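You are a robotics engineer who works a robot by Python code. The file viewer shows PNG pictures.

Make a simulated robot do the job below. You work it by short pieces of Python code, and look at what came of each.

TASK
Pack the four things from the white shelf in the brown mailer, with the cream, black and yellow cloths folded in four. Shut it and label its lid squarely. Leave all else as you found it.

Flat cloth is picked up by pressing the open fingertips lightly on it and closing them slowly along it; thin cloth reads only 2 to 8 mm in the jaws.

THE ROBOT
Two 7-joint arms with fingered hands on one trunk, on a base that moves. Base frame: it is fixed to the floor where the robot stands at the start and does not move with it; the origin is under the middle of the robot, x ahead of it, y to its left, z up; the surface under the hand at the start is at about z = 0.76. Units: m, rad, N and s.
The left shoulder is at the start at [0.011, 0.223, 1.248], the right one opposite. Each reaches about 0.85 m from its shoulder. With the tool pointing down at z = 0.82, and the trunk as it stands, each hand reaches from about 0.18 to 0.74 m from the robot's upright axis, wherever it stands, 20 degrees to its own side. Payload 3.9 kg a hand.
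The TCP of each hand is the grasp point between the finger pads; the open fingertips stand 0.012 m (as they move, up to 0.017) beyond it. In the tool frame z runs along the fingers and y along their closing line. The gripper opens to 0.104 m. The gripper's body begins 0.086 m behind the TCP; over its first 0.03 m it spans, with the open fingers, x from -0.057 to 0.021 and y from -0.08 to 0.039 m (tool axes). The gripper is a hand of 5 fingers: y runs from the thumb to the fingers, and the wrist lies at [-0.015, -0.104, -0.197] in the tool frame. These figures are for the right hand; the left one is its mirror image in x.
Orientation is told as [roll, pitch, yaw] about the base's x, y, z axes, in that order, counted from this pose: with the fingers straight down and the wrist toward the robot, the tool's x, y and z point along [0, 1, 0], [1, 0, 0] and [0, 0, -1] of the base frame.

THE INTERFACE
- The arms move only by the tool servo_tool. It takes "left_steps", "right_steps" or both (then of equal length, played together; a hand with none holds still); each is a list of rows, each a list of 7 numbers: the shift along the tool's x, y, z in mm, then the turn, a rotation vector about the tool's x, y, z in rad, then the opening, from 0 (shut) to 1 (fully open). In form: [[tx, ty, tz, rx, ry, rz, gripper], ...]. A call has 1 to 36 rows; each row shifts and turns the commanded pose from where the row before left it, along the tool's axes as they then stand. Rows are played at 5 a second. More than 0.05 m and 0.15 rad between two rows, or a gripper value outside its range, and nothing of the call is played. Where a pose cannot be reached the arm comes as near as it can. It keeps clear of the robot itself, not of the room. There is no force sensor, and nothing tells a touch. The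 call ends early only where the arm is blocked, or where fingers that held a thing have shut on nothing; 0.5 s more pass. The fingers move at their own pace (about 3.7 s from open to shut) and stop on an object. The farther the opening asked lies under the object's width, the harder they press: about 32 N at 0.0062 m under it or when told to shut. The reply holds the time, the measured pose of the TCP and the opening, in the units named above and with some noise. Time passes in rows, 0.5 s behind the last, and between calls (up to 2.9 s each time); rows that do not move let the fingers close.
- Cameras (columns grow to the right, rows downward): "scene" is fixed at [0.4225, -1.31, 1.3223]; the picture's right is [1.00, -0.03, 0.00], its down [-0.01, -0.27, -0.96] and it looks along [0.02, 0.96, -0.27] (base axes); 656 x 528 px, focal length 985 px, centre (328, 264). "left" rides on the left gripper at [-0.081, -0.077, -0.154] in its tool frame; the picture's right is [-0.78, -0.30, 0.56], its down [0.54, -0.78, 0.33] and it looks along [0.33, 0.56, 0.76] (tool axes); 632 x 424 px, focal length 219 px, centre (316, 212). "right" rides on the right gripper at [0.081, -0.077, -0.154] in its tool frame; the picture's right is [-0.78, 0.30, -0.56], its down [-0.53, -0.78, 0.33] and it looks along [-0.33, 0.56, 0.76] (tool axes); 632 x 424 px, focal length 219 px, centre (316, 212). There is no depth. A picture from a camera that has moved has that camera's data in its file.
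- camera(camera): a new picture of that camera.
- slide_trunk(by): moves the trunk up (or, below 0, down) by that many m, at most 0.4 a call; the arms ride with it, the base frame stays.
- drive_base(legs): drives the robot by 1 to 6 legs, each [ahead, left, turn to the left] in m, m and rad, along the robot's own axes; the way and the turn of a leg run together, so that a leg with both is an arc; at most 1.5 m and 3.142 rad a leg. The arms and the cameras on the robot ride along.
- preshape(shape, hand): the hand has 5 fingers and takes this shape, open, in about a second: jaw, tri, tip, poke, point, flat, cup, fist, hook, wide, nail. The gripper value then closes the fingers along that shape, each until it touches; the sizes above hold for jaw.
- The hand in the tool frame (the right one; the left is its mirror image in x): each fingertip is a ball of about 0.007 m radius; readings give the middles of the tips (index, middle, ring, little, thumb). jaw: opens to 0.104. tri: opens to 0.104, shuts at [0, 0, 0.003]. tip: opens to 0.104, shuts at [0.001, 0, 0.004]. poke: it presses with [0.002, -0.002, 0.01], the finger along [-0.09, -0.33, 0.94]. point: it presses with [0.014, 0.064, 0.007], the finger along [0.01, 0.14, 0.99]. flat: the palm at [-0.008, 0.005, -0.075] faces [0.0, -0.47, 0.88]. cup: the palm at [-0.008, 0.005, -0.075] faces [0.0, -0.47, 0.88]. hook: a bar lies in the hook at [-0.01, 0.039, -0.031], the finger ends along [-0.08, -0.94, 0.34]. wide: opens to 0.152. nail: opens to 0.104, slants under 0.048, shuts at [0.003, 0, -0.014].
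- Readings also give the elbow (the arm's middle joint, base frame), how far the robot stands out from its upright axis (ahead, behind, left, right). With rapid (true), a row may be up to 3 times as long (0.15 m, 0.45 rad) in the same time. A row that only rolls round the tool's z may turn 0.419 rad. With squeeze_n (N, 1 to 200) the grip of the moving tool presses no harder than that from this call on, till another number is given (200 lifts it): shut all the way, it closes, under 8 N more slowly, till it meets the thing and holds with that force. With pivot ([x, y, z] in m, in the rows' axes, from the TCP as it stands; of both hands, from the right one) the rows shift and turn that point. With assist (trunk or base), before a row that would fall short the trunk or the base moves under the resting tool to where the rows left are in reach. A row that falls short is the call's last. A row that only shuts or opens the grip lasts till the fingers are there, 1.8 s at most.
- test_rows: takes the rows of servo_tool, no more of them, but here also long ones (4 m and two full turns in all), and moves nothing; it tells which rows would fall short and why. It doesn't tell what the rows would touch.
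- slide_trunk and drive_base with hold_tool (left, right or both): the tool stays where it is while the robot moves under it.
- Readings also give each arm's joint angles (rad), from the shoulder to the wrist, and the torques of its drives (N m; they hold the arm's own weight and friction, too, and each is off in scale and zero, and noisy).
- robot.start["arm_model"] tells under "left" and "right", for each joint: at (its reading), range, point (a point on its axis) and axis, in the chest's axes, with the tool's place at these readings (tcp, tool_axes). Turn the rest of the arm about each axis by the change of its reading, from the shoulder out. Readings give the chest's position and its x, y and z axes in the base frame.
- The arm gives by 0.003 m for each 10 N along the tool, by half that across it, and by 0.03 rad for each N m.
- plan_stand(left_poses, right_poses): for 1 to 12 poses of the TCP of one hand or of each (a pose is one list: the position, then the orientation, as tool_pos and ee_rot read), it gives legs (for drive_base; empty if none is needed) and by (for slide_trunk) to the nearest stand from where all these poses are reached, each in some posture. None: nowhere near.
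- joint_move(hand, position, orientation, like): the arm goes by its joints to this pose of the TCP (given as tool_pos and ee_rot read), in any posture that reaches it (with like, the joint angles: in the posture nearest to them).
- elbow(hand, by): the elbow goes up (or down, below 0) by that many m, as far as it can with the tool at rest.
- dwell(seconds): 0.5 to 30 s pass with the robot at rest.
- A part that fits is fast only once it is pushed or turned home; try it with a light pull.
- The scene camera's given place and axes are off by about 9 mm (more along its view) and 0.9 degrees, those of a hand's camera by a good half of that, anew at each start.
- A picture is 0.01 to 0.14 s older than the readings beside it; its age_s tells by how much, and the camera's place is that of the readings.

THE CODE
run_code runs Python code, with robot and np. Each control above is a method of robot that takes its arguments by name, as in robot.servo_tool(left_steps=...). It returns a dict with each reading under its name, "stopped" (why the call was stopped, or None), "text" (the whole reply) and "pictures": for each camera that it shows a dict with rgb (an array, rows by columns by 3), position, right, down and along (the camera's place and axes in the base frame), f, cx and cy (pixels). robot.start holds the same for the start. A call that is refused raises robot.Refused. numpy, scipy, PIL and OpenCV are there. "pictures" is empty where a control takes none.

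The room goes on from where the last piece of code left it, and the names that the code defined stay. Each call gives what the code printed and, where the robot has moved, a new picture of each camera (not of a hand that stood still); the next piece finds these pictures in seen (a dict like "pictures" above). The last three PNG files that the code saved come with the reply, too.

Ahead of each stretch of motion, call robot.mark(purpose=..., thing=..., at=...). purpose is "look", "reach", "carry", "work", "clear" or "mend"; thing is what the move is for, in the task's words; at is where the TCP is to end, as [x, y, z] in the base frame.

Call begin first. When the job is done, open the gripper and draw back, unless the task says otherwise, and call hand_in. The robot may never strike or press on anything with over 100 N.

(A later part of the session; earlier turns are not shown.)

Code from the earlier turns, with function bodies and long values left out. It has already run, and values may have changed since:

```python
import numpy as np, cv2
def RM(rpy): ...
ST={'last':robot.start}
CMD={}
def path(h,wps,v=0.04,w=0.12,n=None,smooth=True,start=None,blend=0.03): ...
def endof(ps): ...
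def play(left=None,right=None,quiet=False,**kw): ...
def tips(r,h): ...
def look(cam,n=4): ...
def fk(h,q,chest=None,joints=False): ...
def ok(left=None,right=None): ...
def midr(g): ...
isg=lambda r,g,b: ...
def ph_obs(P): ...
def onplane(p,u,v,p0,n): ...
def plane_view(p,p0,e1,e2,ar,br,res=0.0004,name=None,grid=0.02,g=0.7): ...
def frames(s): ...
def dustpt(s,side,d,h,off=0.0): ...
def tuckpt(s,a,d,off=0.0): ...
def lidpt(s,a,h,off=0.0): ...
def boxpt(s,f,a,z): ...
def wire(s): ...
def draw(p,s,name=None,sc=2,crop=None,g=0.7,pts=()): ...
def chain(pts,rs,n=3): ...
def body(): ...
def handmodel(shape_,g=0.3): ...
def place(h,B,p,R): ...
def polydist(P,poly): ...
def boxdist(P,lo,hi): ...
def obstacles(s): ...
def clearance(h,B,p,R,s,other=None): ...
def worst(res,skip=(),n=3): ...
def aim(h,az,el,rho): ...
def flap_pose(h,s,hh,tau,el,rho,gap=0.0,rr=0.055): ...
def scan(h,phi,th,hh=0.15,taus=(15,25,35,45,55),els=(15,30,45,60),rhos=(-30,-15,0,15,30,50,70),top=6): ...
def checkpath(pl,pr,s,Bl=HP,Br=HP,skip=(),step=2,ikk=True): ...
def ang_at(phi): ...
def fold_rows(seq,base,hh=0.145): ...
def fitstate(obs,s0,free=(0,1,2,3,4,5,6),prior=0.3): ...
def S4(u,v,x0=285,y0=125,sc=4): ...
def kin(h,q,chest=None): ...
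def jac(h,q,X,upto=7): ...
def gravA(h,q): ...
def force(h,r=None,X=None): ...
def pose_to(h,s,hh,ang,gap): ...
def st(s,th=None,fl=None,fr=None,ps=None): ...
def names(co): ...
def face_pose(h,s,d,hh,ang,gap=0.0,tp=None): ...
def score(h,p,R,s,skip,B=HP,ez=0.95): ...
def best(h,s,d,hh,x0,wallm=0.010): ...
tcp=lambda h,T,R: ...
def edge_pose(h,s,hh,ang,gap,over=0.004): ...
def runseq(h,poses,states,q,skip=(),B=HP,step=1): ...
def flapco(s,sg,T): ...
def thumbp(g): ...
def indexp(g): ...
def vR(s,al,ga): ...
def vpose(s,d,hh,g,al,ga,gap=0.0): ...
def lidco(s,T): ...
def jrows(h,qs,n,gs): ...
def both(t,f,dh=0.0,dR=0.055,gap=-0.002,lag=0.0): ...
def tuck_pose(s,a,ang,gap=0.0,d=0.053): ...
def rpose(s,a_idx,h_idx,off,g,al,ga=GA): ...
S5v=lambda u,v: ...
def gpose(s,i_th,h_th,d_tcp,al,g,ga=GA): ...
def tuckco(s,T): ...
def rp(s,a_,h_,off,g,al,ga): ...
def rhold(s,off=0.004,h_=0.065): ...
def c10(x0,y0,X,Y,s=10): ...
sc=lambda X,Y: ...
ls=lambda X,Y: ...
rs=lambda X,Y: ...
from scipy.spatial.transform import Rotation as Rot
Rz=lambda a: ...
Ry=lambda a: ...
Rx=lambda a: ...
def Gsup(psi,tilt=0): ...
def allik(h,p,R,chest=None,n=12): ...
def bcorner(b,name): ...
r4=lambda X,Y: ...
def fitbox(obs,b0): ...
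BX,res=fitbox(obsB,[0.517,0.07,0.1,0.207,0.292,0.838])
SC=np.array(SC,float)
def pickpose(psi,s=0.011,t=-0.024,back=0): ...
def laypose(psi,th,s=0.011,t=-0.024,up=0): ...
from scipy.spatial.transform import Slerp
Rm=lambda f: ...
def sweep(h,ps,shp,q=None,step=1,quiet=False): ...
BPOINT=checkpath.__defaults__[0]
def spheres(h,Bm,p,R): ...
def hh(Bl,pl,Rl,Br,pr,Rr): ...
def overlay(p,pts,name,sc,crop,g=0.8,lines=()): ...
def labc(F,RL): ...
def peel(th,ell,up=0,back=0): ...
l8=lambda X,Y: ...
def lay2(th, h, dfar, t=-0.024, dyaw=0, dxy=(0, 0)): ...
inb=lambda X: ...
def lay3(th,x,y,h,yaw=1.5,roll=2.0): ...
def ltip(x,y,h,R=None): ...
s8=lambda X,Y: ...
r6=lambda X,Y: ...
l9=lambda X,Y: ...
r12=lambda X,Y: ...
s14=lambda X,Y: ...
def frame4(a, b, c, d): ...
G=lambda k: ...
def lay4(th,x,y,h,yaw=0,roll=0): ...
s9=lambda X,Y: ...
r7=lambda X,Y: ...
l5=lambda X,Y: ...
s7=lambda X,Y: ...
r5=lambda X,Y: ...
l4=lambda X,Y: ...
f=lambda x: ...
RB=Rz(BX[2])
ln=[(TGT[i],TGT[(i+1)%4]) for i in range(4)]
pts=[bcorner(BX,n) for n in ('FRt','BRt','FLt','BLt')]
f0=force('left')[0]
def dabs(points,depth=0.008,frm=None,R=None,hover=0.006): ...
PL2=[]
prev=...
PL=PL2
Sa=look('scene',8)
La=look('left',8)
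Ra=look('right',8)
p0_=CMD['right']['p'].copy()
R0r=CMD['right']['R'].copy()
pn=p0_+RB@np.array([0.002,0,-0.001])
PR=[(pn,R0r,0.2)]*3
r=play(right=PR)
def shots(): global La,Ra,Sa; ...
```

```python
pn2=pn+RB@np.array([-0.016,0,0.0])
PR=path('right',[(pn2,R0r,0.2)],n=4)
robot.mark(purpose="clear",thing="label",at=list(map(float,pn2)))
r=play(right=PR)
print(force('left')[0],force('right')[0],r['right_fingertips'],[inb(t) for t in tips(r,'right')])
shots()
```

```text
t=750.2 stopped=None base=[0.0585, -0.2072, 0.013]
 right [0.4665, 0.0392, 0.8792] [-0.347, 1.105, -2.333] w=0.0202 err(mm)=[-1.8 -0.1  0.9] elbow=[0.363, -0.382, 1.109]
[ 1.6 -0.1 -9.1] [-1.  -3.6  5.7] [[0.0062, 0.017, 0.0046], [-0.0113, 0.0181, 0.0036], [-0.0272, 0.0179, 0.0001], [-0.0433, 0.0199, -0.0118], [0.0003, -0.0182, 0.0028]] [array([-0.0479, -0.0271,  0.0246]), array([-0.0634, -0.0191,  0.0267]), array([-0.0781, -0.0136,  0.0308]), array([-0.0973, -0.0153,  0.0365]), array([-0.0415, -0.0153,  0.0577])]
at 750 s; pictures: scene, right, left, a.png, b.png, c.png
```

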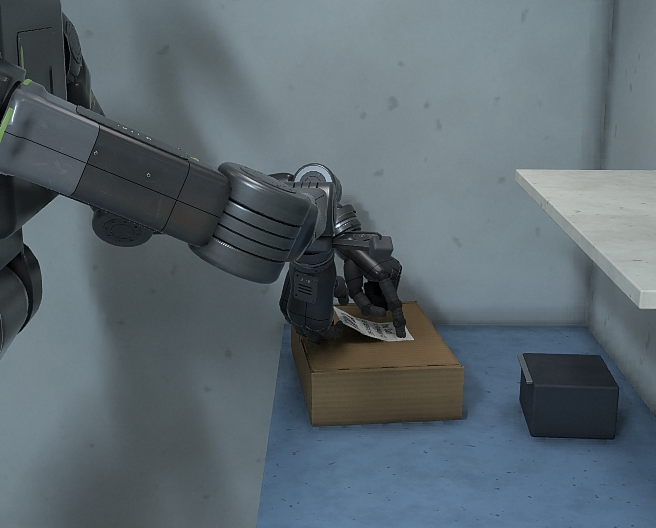

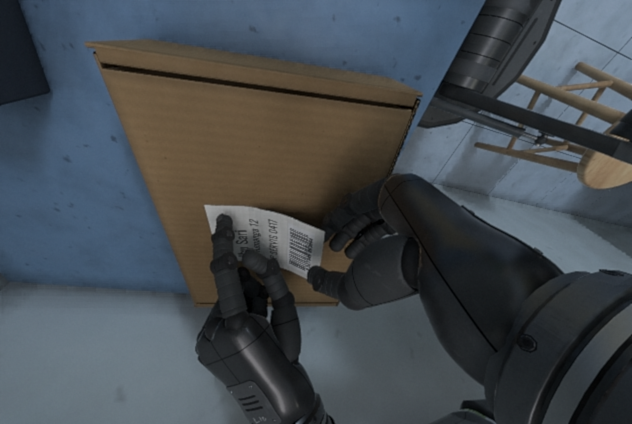

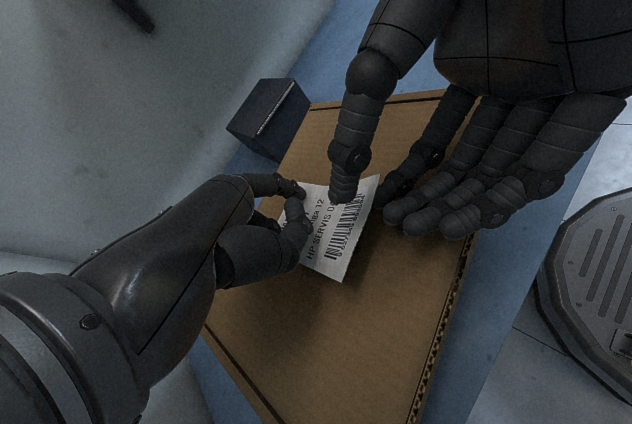

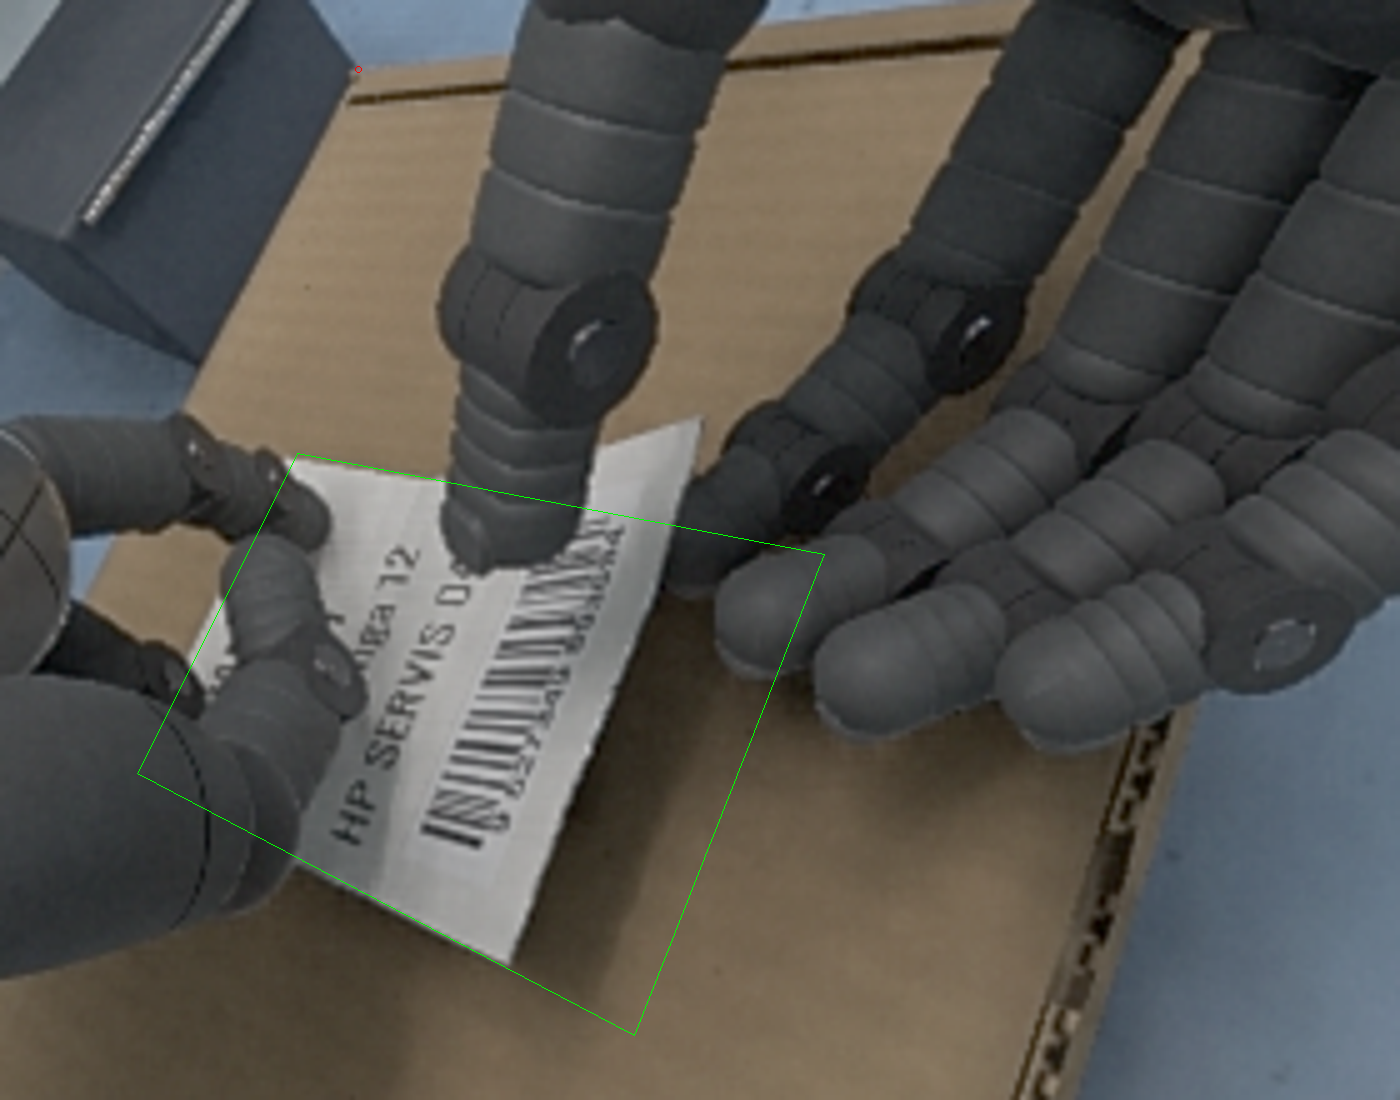

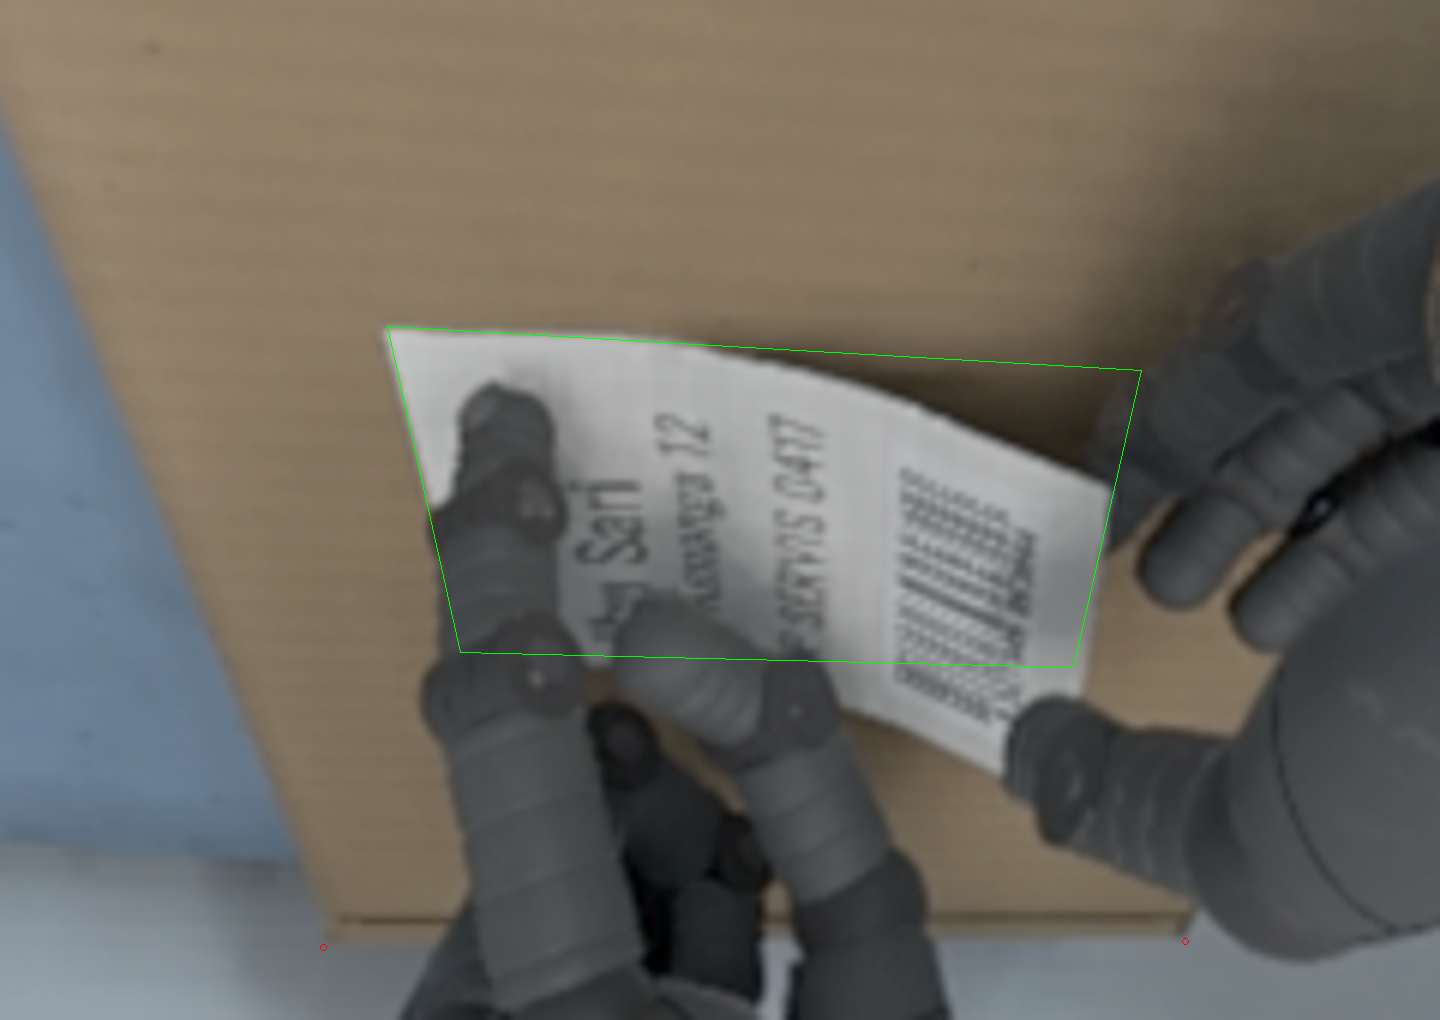

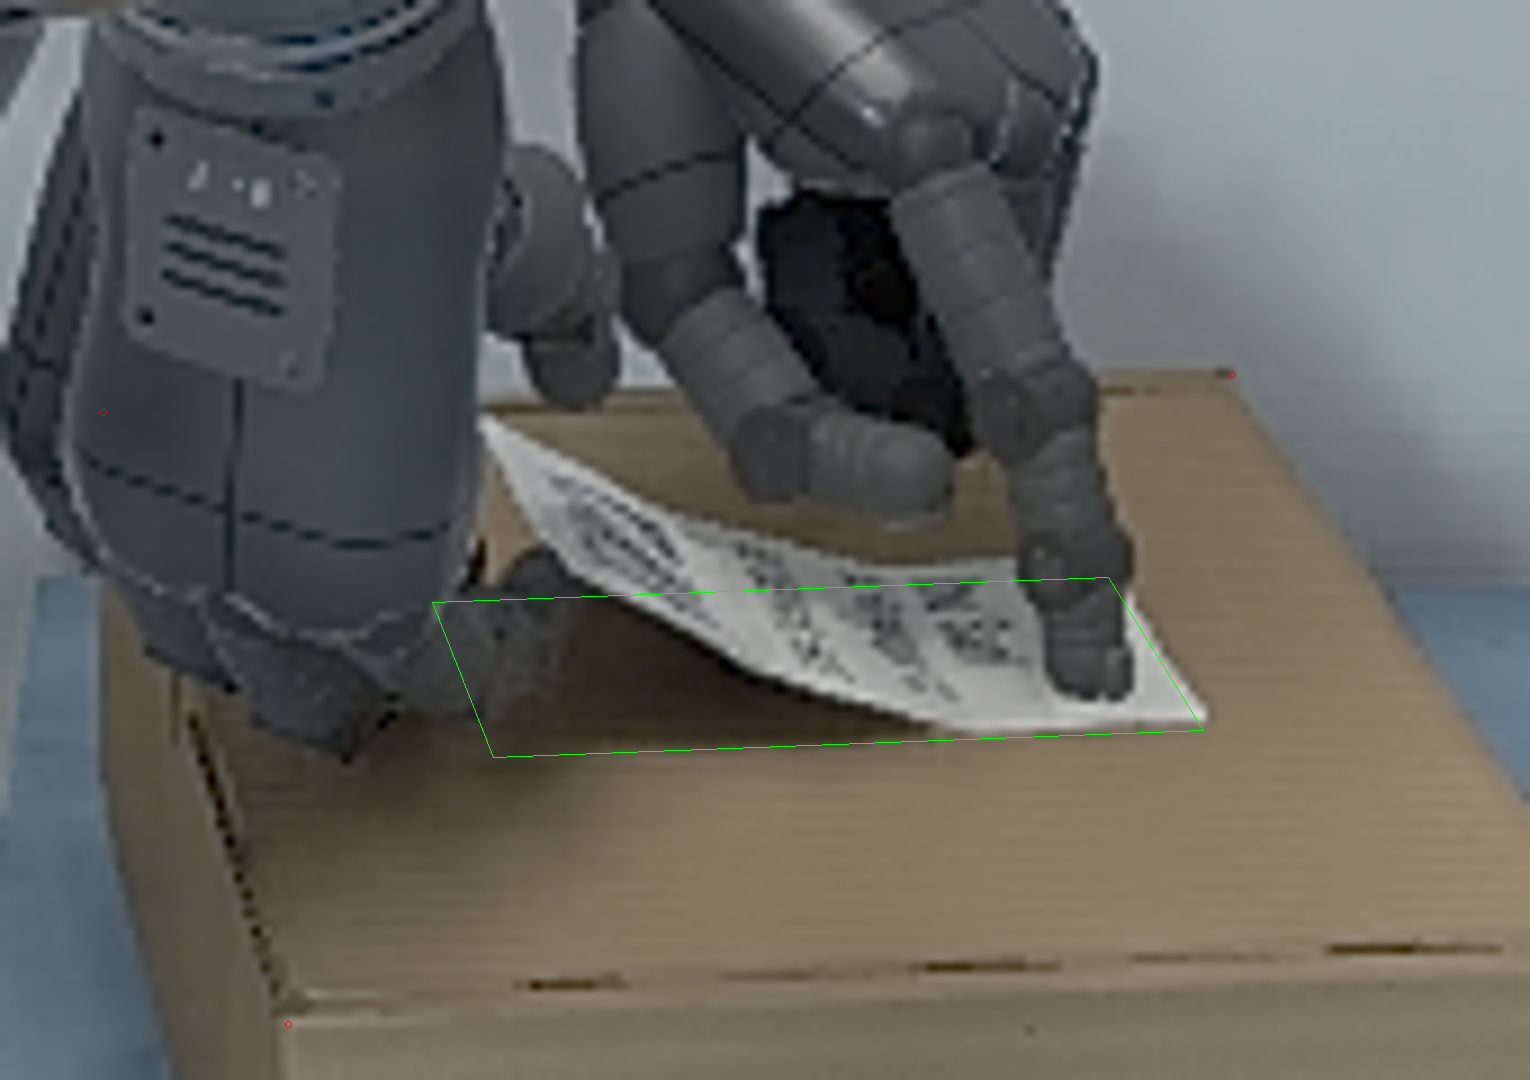

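```python
pn3=pn2+RB@np.array([-0.022,0,0.0])
PR=path('right',[(pn3,R0r,0.22)],n=4)
robot.mark(purpose="clear",thing="label",at=list(map(float,pn3)))
r=play(right=PR)
print(force('left')[0],force('right')[0],r['right_fingertips'],[inb(t) for t in tips(r,'right')])
shots()
```

```text
t=751.7 stopped=None base=[0.0585, -0.2071, 0.013]
 right [0.4447, 0.0362, 0.8792] [-0.347, 1.105, -2.333] w=0.0216 err(mm)=[-1.7 -0.7  0.9] elbow=[0.363, -0.389, 1.105]
[  2.9  -0.8 -10. ] [ 0.2 -1.3  3.1] [[0.0063, 0.0184, 0.0045], [-0.0113, 0.0185, 0.0032], [-0.0279, 0.0188, 0.0001], [-0.0429, 0.0215, -0.012], [-0.001, -0.0189, 0.0025]] [array([-0.0703, -0.0283,  0.0234]), array([-0.0857, -0.0202,  0.0265]), array([-0.101 , -0.0141,  0.0301]), array([-0.1196, -0.0168,  0.0351]), array([-0.0645, -0.0153,  0.0587])]
at 752 s; pictures: scene, right, a.png, b.png, c.png
```

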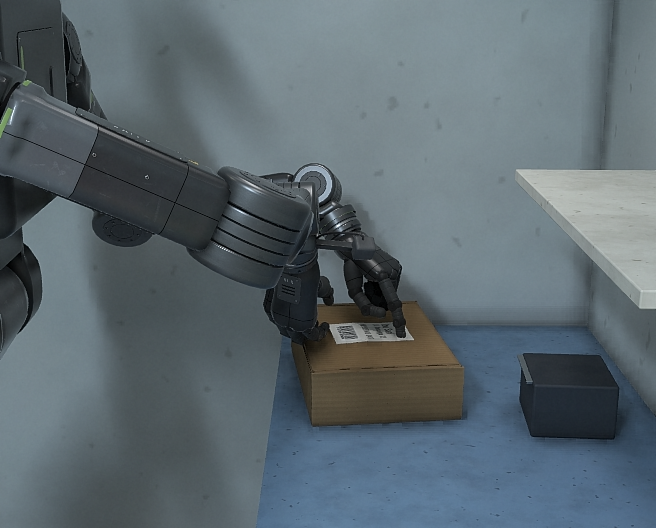

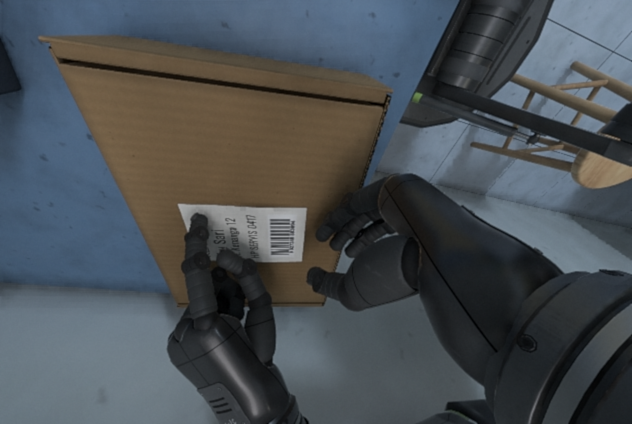

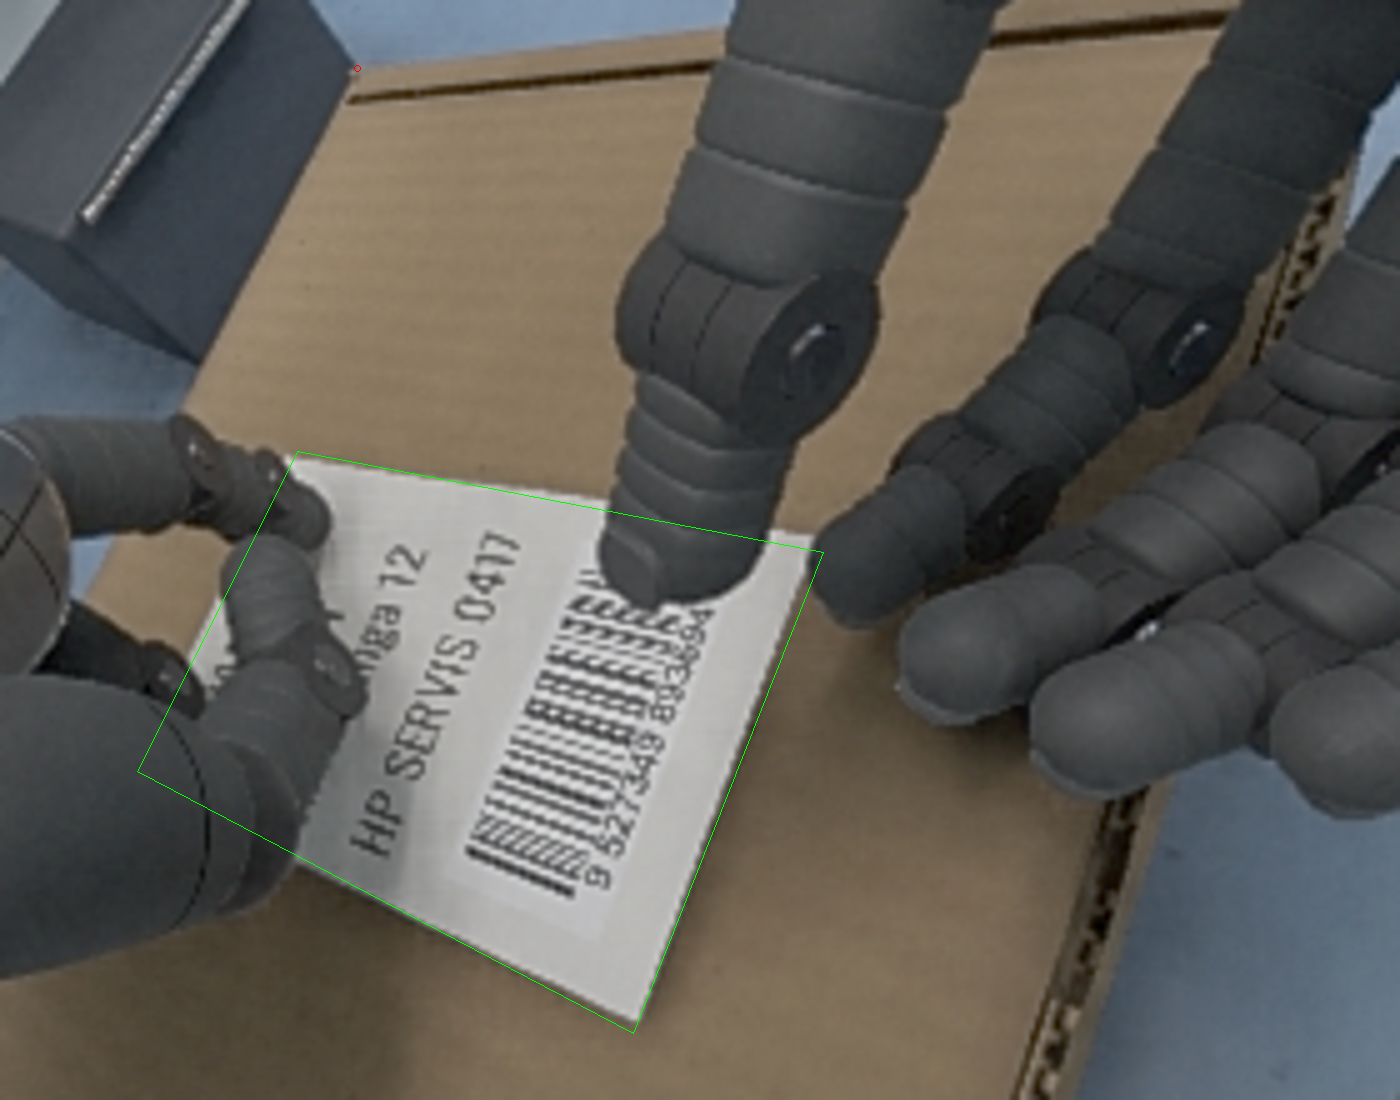

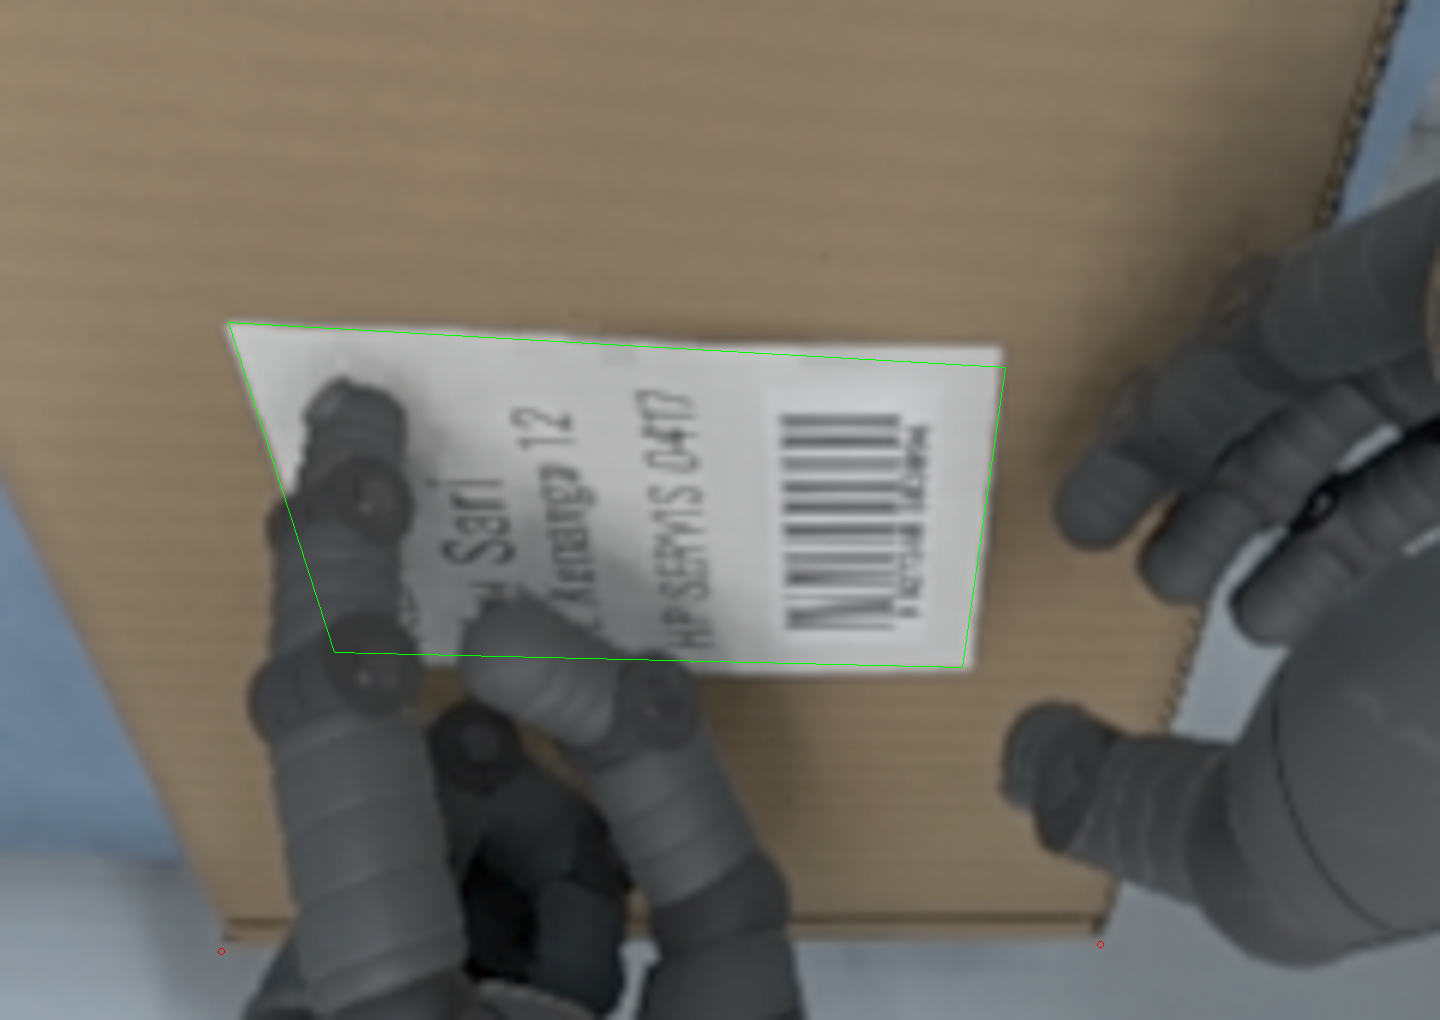

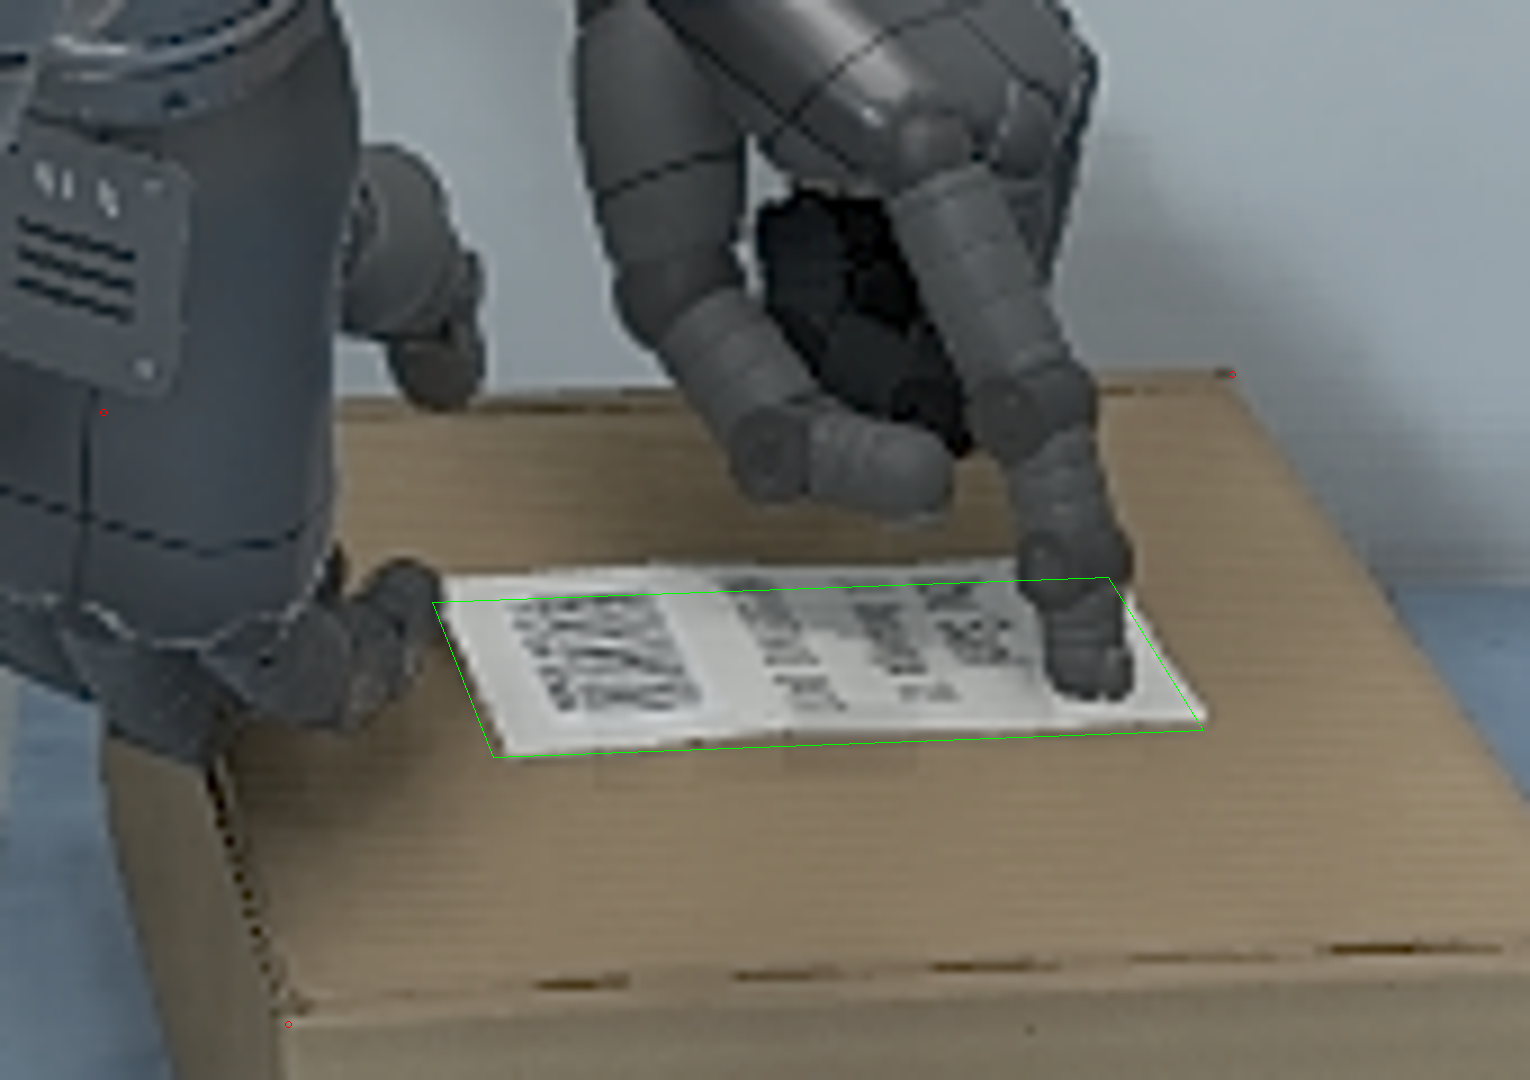

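```python
pc=CMD['right']['p'].copy(); Rc_=CMD['right']['R'].copy()
Rout=Rz(BX[2])@Rx(np.radians(-25))@Rz(np.radians(-12))@RB.T@Rc_
pout=np.array([0.43,-0.17,0.965])
PR=path('right',[(pc+[-0.006,-0.02,0.035],Rc_,0.3),(pout,Rout,1.0)],v=0.025,w=0.08)
print(len(PR)); sweep('right',PR,'jaw',step=2)
PL=dabs([(0.0,-0.023),(0.0,0.001),(0.0,0.025),(-0.040,0.025),(-0.040,0.001),(-0.040,-0.023)],frm=(0.042,-0.023),depth=0.0085)
def split(PL,prev,lim=0.022):
    out=[]
    for x in PL:
        if np.linalg.norm(x[0]-prev)>lim: out.append(((x[0]+prev)/2+[0,0,0.001],x[1],x[2]))
        out.append(x); prev=x[0]
    return out
PL=split(PL,CMD['left']['p']); print(len(PL))
sweep('left',PL,'point',step=6)
print(ok(right=PR))
```

```text
11
0 [0.445 0.032 0.888] [ 1.15 -0.04 -1.65  1.43  1.08 -0.95 -2.68] 0.0 [ 0.365 -0.393  1.109] fingers-lid 13 fingers-tuck 15 tip-lid 16
2 [0.44  0.001 0.916] [ 1.2   0.04 -1.64  1.59  1.08 -1.04 -2.59] 0.0 [ 0.375 -0.42   1.126] fingers-lid 40 tip-lid 41 fingers-tuck 42
4 [ 0.437 -0.045  0.93 ] [ 1.27  0.11 -1.65  1.73  1.07 -1.18 -2.48] 0.0 [ 0.382 -0.443  1.146] fingers-lid 51 tip-lid 51 fingers-tuck 53
6 [ 0.434 -0.092  0.944] [ 1.33  0.18 -1.66  1.85  1.09 -1.31 -2.4 ] 0.0 [ 0.386 -0.465  1.166] tip-sideR2 64 tip-front 64 tip-sideR 65
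8 [ 0.432 -0.139  0.957] [ 1.39  0.24 -1.67  1.96  1.12 -1.43 -2.33] 0.0 [ 0.387 -0.486  1.185] tip-sideR2 97 tip-front 97 tip-sideR 101
10 [ 0.43  -0.17   0.965] [ 1.42  0.28 -1.68  2.02  1.15 -1.5  -2.29] 0.0 [ 0.386 -0.498  1.197] tip-front 126 tip-sideR2 126 tip-sideR 131
38
0 [0.513 0.097 0.843] [ 0.22  0.66 -0.15  1.65  1.03 -1.18 -0.48] 0.0 [0.141 0.215 0.996] tip-lid -2 index-lid 20 thumb-lid 24
6 [0.471 0.093 0.833] [ 0.07  0.69 -0.09  1.78  1.02 -1.15 -0.45] 0.0 [0.1   0.223 0.993] tip-lid -6 index-lid 10 thumb-lid 14
12 [0.469 0.116 0.833] [ 0.05  0.72 -0.05  1.75  1.08 -1.14 -0.51] 0.0 [0.095 0.231 0.999] tip-lid -6 index-lid 10 thumb-lid 14
18 [0.466 0.14  0.833] [ 0.03  0.75 -0.01  1.71  1.14 -1.14 -0.57] 0.0 [0.09  0.239 1.006] tip-lid -6 index-lid 10 thumb-lid 14
24 [0.426 0.136 0.833] [-0.14  0.76  0.07  1.84  1.14 -1.12 -0.55] 0.0 [0.051 0.244 1.009] tip-lid -6 index-lid 10 thumb-lid 14
30 [0.429 0.112 0.833] [-0.11  0.73  0.03  1.88  1.08 -1.12 -0.48] 0.0 [0.056 0.236 1.002] tip-lid -6 index-lid 10 thumb-lid 14
36 [0.431 0.088 0.833] [-0.09  0.7  -0.02  1.91  1.01 -1.13 -0.42] 0.0 [0.062 0.227 0.994] tip-lid -6 index-lid 10 thumb-lid 14
37 [0.431 0.088 0.833] [-0.09  0.7  -0.02  1.91  1.01 -1.13 -0.42] 0.0 [0.062 0.227 0.994] tip-lid -6 index-lid 10 thumb-lid 14
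True
at 752 s; pictures: scene
```

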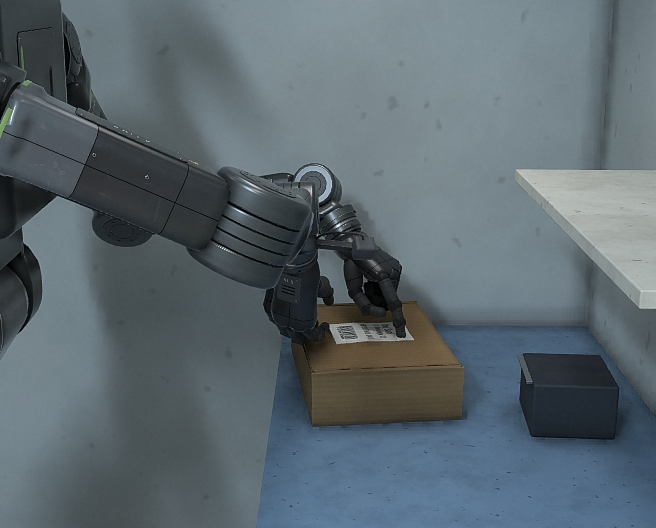

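```python
Rout=RM([0.0,-0.45,0.75]); pout=np.array([0.47,-0.22,0.90])
sl=Slerp([0,1],Rot.from_matrix([Rc_,Rout]))
PR=path('right',[(pc+[-0.004,-0.025,0.038],Rm(0.06),0.3),(np.array([0.45,-0.11,0.93]),Rm(0.45),0.7),(pout,Rout,1.0)],v=0.03,w=0.135)
print(len(PR)); sweep('right',PR,'jaw',step=2)
print([hh(BPOINT,CMD['left']['p'],CMD['left']['R'],handmodel('jaw',x[2]),x[0],x[1])[0] for x in PR])
print(ok(right=PR))
```

```text
24
0 [0.445 0.03  0.889] [ 1.16 -0.04 -1.66  1.44  1.08 -0.96 -2.71] 0.0 [ 0.367 -0.393  1.114] fingers-lid 15 tip-lid 18 fingers-tuck 18
2 [0.443 0.001 0.917] [ 1.26  0.02 -1.7   1.58  1.07 -1.03 -2.8 ] 0.0 [ 0.381 -0.415  1.144] fingers-lid 43 tip-lid 43 fingers-tuck 44
4 [ 0.445 -0.027  0.921] [ 1.34  0.08 -1.77  1.68  1.02 -1.06 -2.94] 0.0 [ 0.388 -0.433  1.166] fingers-lid 42 tip-lid 42 fingers-tuck 43
6 [ 0.447 -0.054  0.924] [ 1.58  0.07 -2.02  1.77  1.02 -0.91 -2.95] 0.0 [ 0.398 -0.43   1.239] tip-lid 41 tip-dR 43 tip-sideR 43
8 [ 0.448 -0.082  0.927] [ 1.75  0.03 -2.2   1.86  0.92 -0.82 -2.95] 0.0 [ 0.395 -0.422  1.291] tip-sideR2 52 tip-front 55 tip-sideR 55
10 [ 0.45  -0.109  0.929] [ 1.86  0.01 -2.33  1.94  0.75 -0.79 -2.95] 0.0 [ 0.388 -0.415  1.324] tip-sideR2 72 tip-sideR 77 tip-dR 78
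12 [ 0.453 -0.128  0.925] [ 1.91 -0.03 -2.45  1.99  0.54 -0.8  -2.95] 0.0 [ 0.383 -0.404  1.34 ] tip-sideR2 86 tip-sideR 91 tip-lid 92
14 [ 0.457 -0.146  0.92 ] [ 1.91 -0.04 -2.52  2.05  0.32 -0.93 -2.95] 7.7 [ 0.384 -0.401  1.338] thumbtip-sideR2 89 thumbtip-front 89 thumbtip-sideR 93
16 [ 0.46  -0.164  0.915] [ 1.92 -0.11 -2.52  2.12  0.31 -1.11 -2.95] 36.3 [ 0.38 -0.38  1.34] thumbtip-front 95 thumbtip-sideR2 95 thumbtip-sideR 100
18 [ 0.463 -0.182  0.91 ] [ 2.11 -0.35 -2.52  2.21  0.5  -1.19 -2.95] 78.4 [ 0.338 -0.303  1.387] thumbtip-front 110 thumbtip-sideR2 110 tip-sideR2 111
20 [ 0.466 -0.199  0.906] [ 2.18 -0.35 -2.52  2.31  0.46 -1.23 -2.95] 105.9 [ 0.328 -0.304  1.405] thumbtip-table 115 tip-sideR2 117 tip-sideR 122
22 [ 0.469 -0.216  0.901] [ 2.27 -0.35 -2.52  2.39  0.4  -1.22 -2.95] 133.6 [ 0.312 -0.304  1.428] thumbtip-table 106 tip-sideR2 120 tip-sideR 126
23 [ 0.47 -0.22  0.9 ] [ 2.3  -0.35 -2.52  2.41  0.39 -1.2  -2.95] 141.0 [ 0.307 -0.304  1.436] thumbtip-table 104 tip-sideR2 121 thumb-table 125
[54, 68, 74, 80, 87, 94, 103, 113, 124, 137, 149, 162, 175, 188, 194, 198, 202, 206, 209, 213, 216, 220, 223, 225]
right hand would fall short: row 16, 17, 18, 19, 20, 21, 22, 23, 24 (row 16: joint 3, 7 at its end (1 is at the shoulder); short by 0.006 m and 0.07 rad; another posture of the arm reaches the last pose; with assist the robot looks for a place from which the rows are in reach)
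right fingertips at the last pose, as now bent (base frame): [[0.478, -0.204, 0.905], [0.49, -0.216, 0.905], [0.501, -0.229, 0.909], [0.508, -0.243, 0.921], [0.458, -0.232, 0.89]]
False
at 752 s; pictures: scene
```

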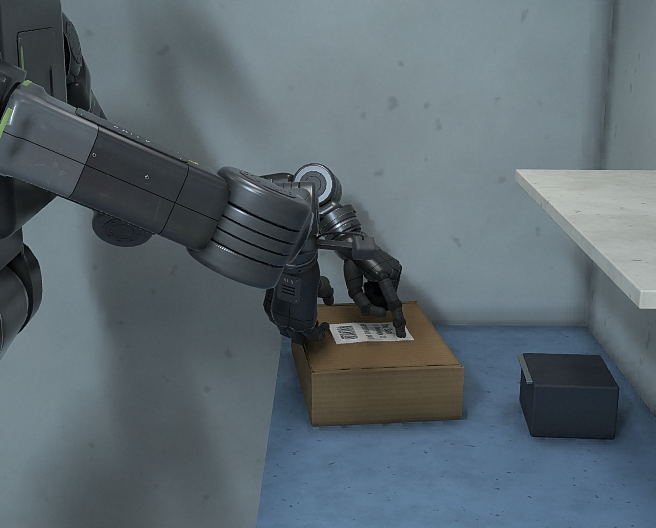

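```python
q0_=np.array(ST['last']['right_joint angles'])
q1_=np.array([0.85,0.38,-1.15,1.75,0.95,-0.85,-1.3])
P0f,R0f=fk('right',q0_)
wp=[]
for f_,up,g in ((0.1,0.03,0.3),(0.35,0.04,0.55),(0.65,0.03,0.85),(1.0,0.0,1.0)):
    P,R=fk('right',q0_+(q1_-q0_)*f_)
    wp.append((P+(pc-P0f)+[0,0,up],R@R0f.T@Rc_,g)); print(np.round(wp[-1][0],3))
PR=path('right',wp,v=0.03,w=0.13)
print(len(PR)); sweep('right',PR,'jaw',step=2)
print([hh(BPOINT,CMD['left']['p'],CMD['left']['R'],handmodel('jaw',x[2]),x[0],x[1])[0] for x in PR])
print(ok(right=PR))
```

```text
[0.455 0.027 0.915]
[ 0.478 -0.006  0.94 ]
[ 0.504 -0.057  0.946]
[ 0.528 -0.125  0.936]
16
0 [0.449 0.034 0.889] [ 1.14 -0.05 -1.64  1.41  1.08 -0.95 -2.64] 0.0 [ 0.364 -0.392  1.107] fingers-lid 14 fingers-tuck 17 tip-lid 17
2 [0.46  0.02  0.919] [ 1.14  0.01 -1.55  1.5   1.09 -0.97 -2.45] 0.0 [ 0.367 -0.411  1.108] fingers-lid 41 fingers-tuck 43 tip-lid 43
4 [0.472 0.002 0.933] [ 1.11  0.07 -1.48  1.55  1.08 -0.97 -2.26] 0.0 [ 0.363 -0.43   1.1  ] fingers-lid 53 tip-lid 54 fingers-tuck 55
6 [ 0.484 -0.018  0.941] [ 1.07  0.13 -1.41  1.6   1.05 -0.96 -2.07] 0.0 [ 0.357 -0.45   1.09 ] fingers-lid 61 tip-lid 61 fingers-tuck 64
8 [ 0.496 -0.041  0.944] [ 1.02  0.19 -1.34  1.64  1.03 -0.95 -1.89] 0.0 [ 0.348 -0.469  1.078] tip-lid 63 fingers-lid 65 fingers-tuck 70
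10 [ 0.507 -0.065  0.945] [ 0.96  0.24 -1.27  1.68  1.   -0.93 -1.71] 0.0 [ 0.337 -0.487  1.065] tip-lid 66 fingers-lid 69 tip-dR 75
12 [ 0.517 -0.093  0.941] [ 0.89  0.3  -1.19  1.71  0.97 -0.91 -1.54] 0.0 [ 0.321 -0.507  1.05 ] tip-lid 68 tip-dR 71 tip-sideR 72
14 [ 0.526 -0.119  0.937] [ 0.82  0.35 -1.12  1.74  0.94 -0.89 -1.38] 0.0 [ 0.306 -0.522  1.039] tip-lid 70 tip-dR 72 tip-sideR 72
15 [ 0.528 -0.125  0.936] [ 0.81  0.36 -1.1   1.74  0.93 -0.88 -1.34] 0.0 [ 0.302 -0.525  1.036] tip-lid 71 tip-dR 73 tip-sideR 73
[48, 53, 54, 59, 66, 68, 69, 71, 75, 79, 87, 93, 98, 105, 113, 117]
True
at 752 s; pictures: scene
```

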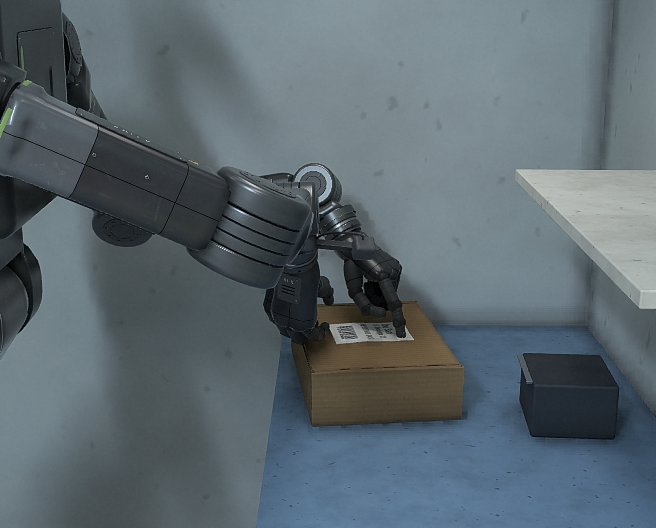

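```python
wp2=[(w_[0]+np.array([-0.07,-0.06,0.06])*f_,w_[1],w_[2]) for w_,f_ in zip(wp,(0.08,0.35,0.65,1.0))]
PR=path('right',wp2,v=0.03,w=0.13)
sweep('right',PR,'jaw',step=5)
assert ok(right=PR)
robot.mark(purpose="clear",thing="label",at=list(map(float,PR[-1][0])))
r=play(right=PR)
PL=split(dabs([(0.0,-0.023),(0.0,0.001),(0.0,0.025)],frm=(0.042,-0.023),depth=0.0085),CMD['left']['p'])
robot.mark(purpose="work",thing="label",at=list(map(float,PL[-1][0])))
r=play(left=PL)
print(inb(tips(r,'left')[0]),force('left')[0])
Sa=look('scene',8);La=look('left',8);Ra=look('right',8)
overlay(La,pts,'a.png',5,(240,90,520,310),lines=ln,g=0.65)
overlay(Ra,pts,'b.png',2,(0,0,632,424),lines=ln,g=0.65)
overlay(Sa,pts,'c.png',8,(280,260,480,430),lines=ln,g=0.65)
```

```text
0 [0.447 0.033 0.89 ] [ 1.14 -0.04 -1.64  1.43  1.08 -0.95 -2.64] 0.0 [ 0.364 -0.393  1.107] fingers-lid 15 fingers-tuck 17 fingers-front 18
5 [ 0.454 -0.028  0.959] [ 1.1   0.17 -1.44  1.74  1.03 -1.03 -2.07] 0.0 [ 0.361 -0.463  1.1  ] fingers-lid 79 tip-lid 79 fingers-tuck 80
10 [ 0.459 -0.107  0.986] [ 0.96  0.38 -1.23  1.98  0.97 -1.05 -1.56] 0.0 [ 0.328 -0.533  1.073] tip-lid 108 tip-tuck 109 tip-dR 110
15 [ 0.458 -0.185  0.996] [ 0.79  0.58 -1.03  2.15  0.93 -1.02 -1.15] 0.0 [ 0.279 -0.594  1.054] tip-front 141 tip-sideR2 141 tip-lid 143
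t=756.1 stopped=None base=[0.0585, -0.2072, 0.013]
 right [0.4572, -0.1851, 0.9964] [-0.876, 0.183, 2.08] w=0.1040 err(mm)=[-0.8  0.1  0.6] elbow=[0.282, -0.597, 1.059]
t=760.2 stopped=None base=[0.0585, -0.2072, 0.013]
 left [0.4652, 0.1408, 0.8378] [-0.051, -0.037, -0.62] w=0.0000 err(mm)=[-0.9  0.5  4.6] elbow=[0.088, 0.235, 1.005]
[-0.0013  0.0257  0.0042] [ 2.6 -1.7 -6.7]
at 760 s; pictures: scene, right, left, a.png, b.png, c.png
```

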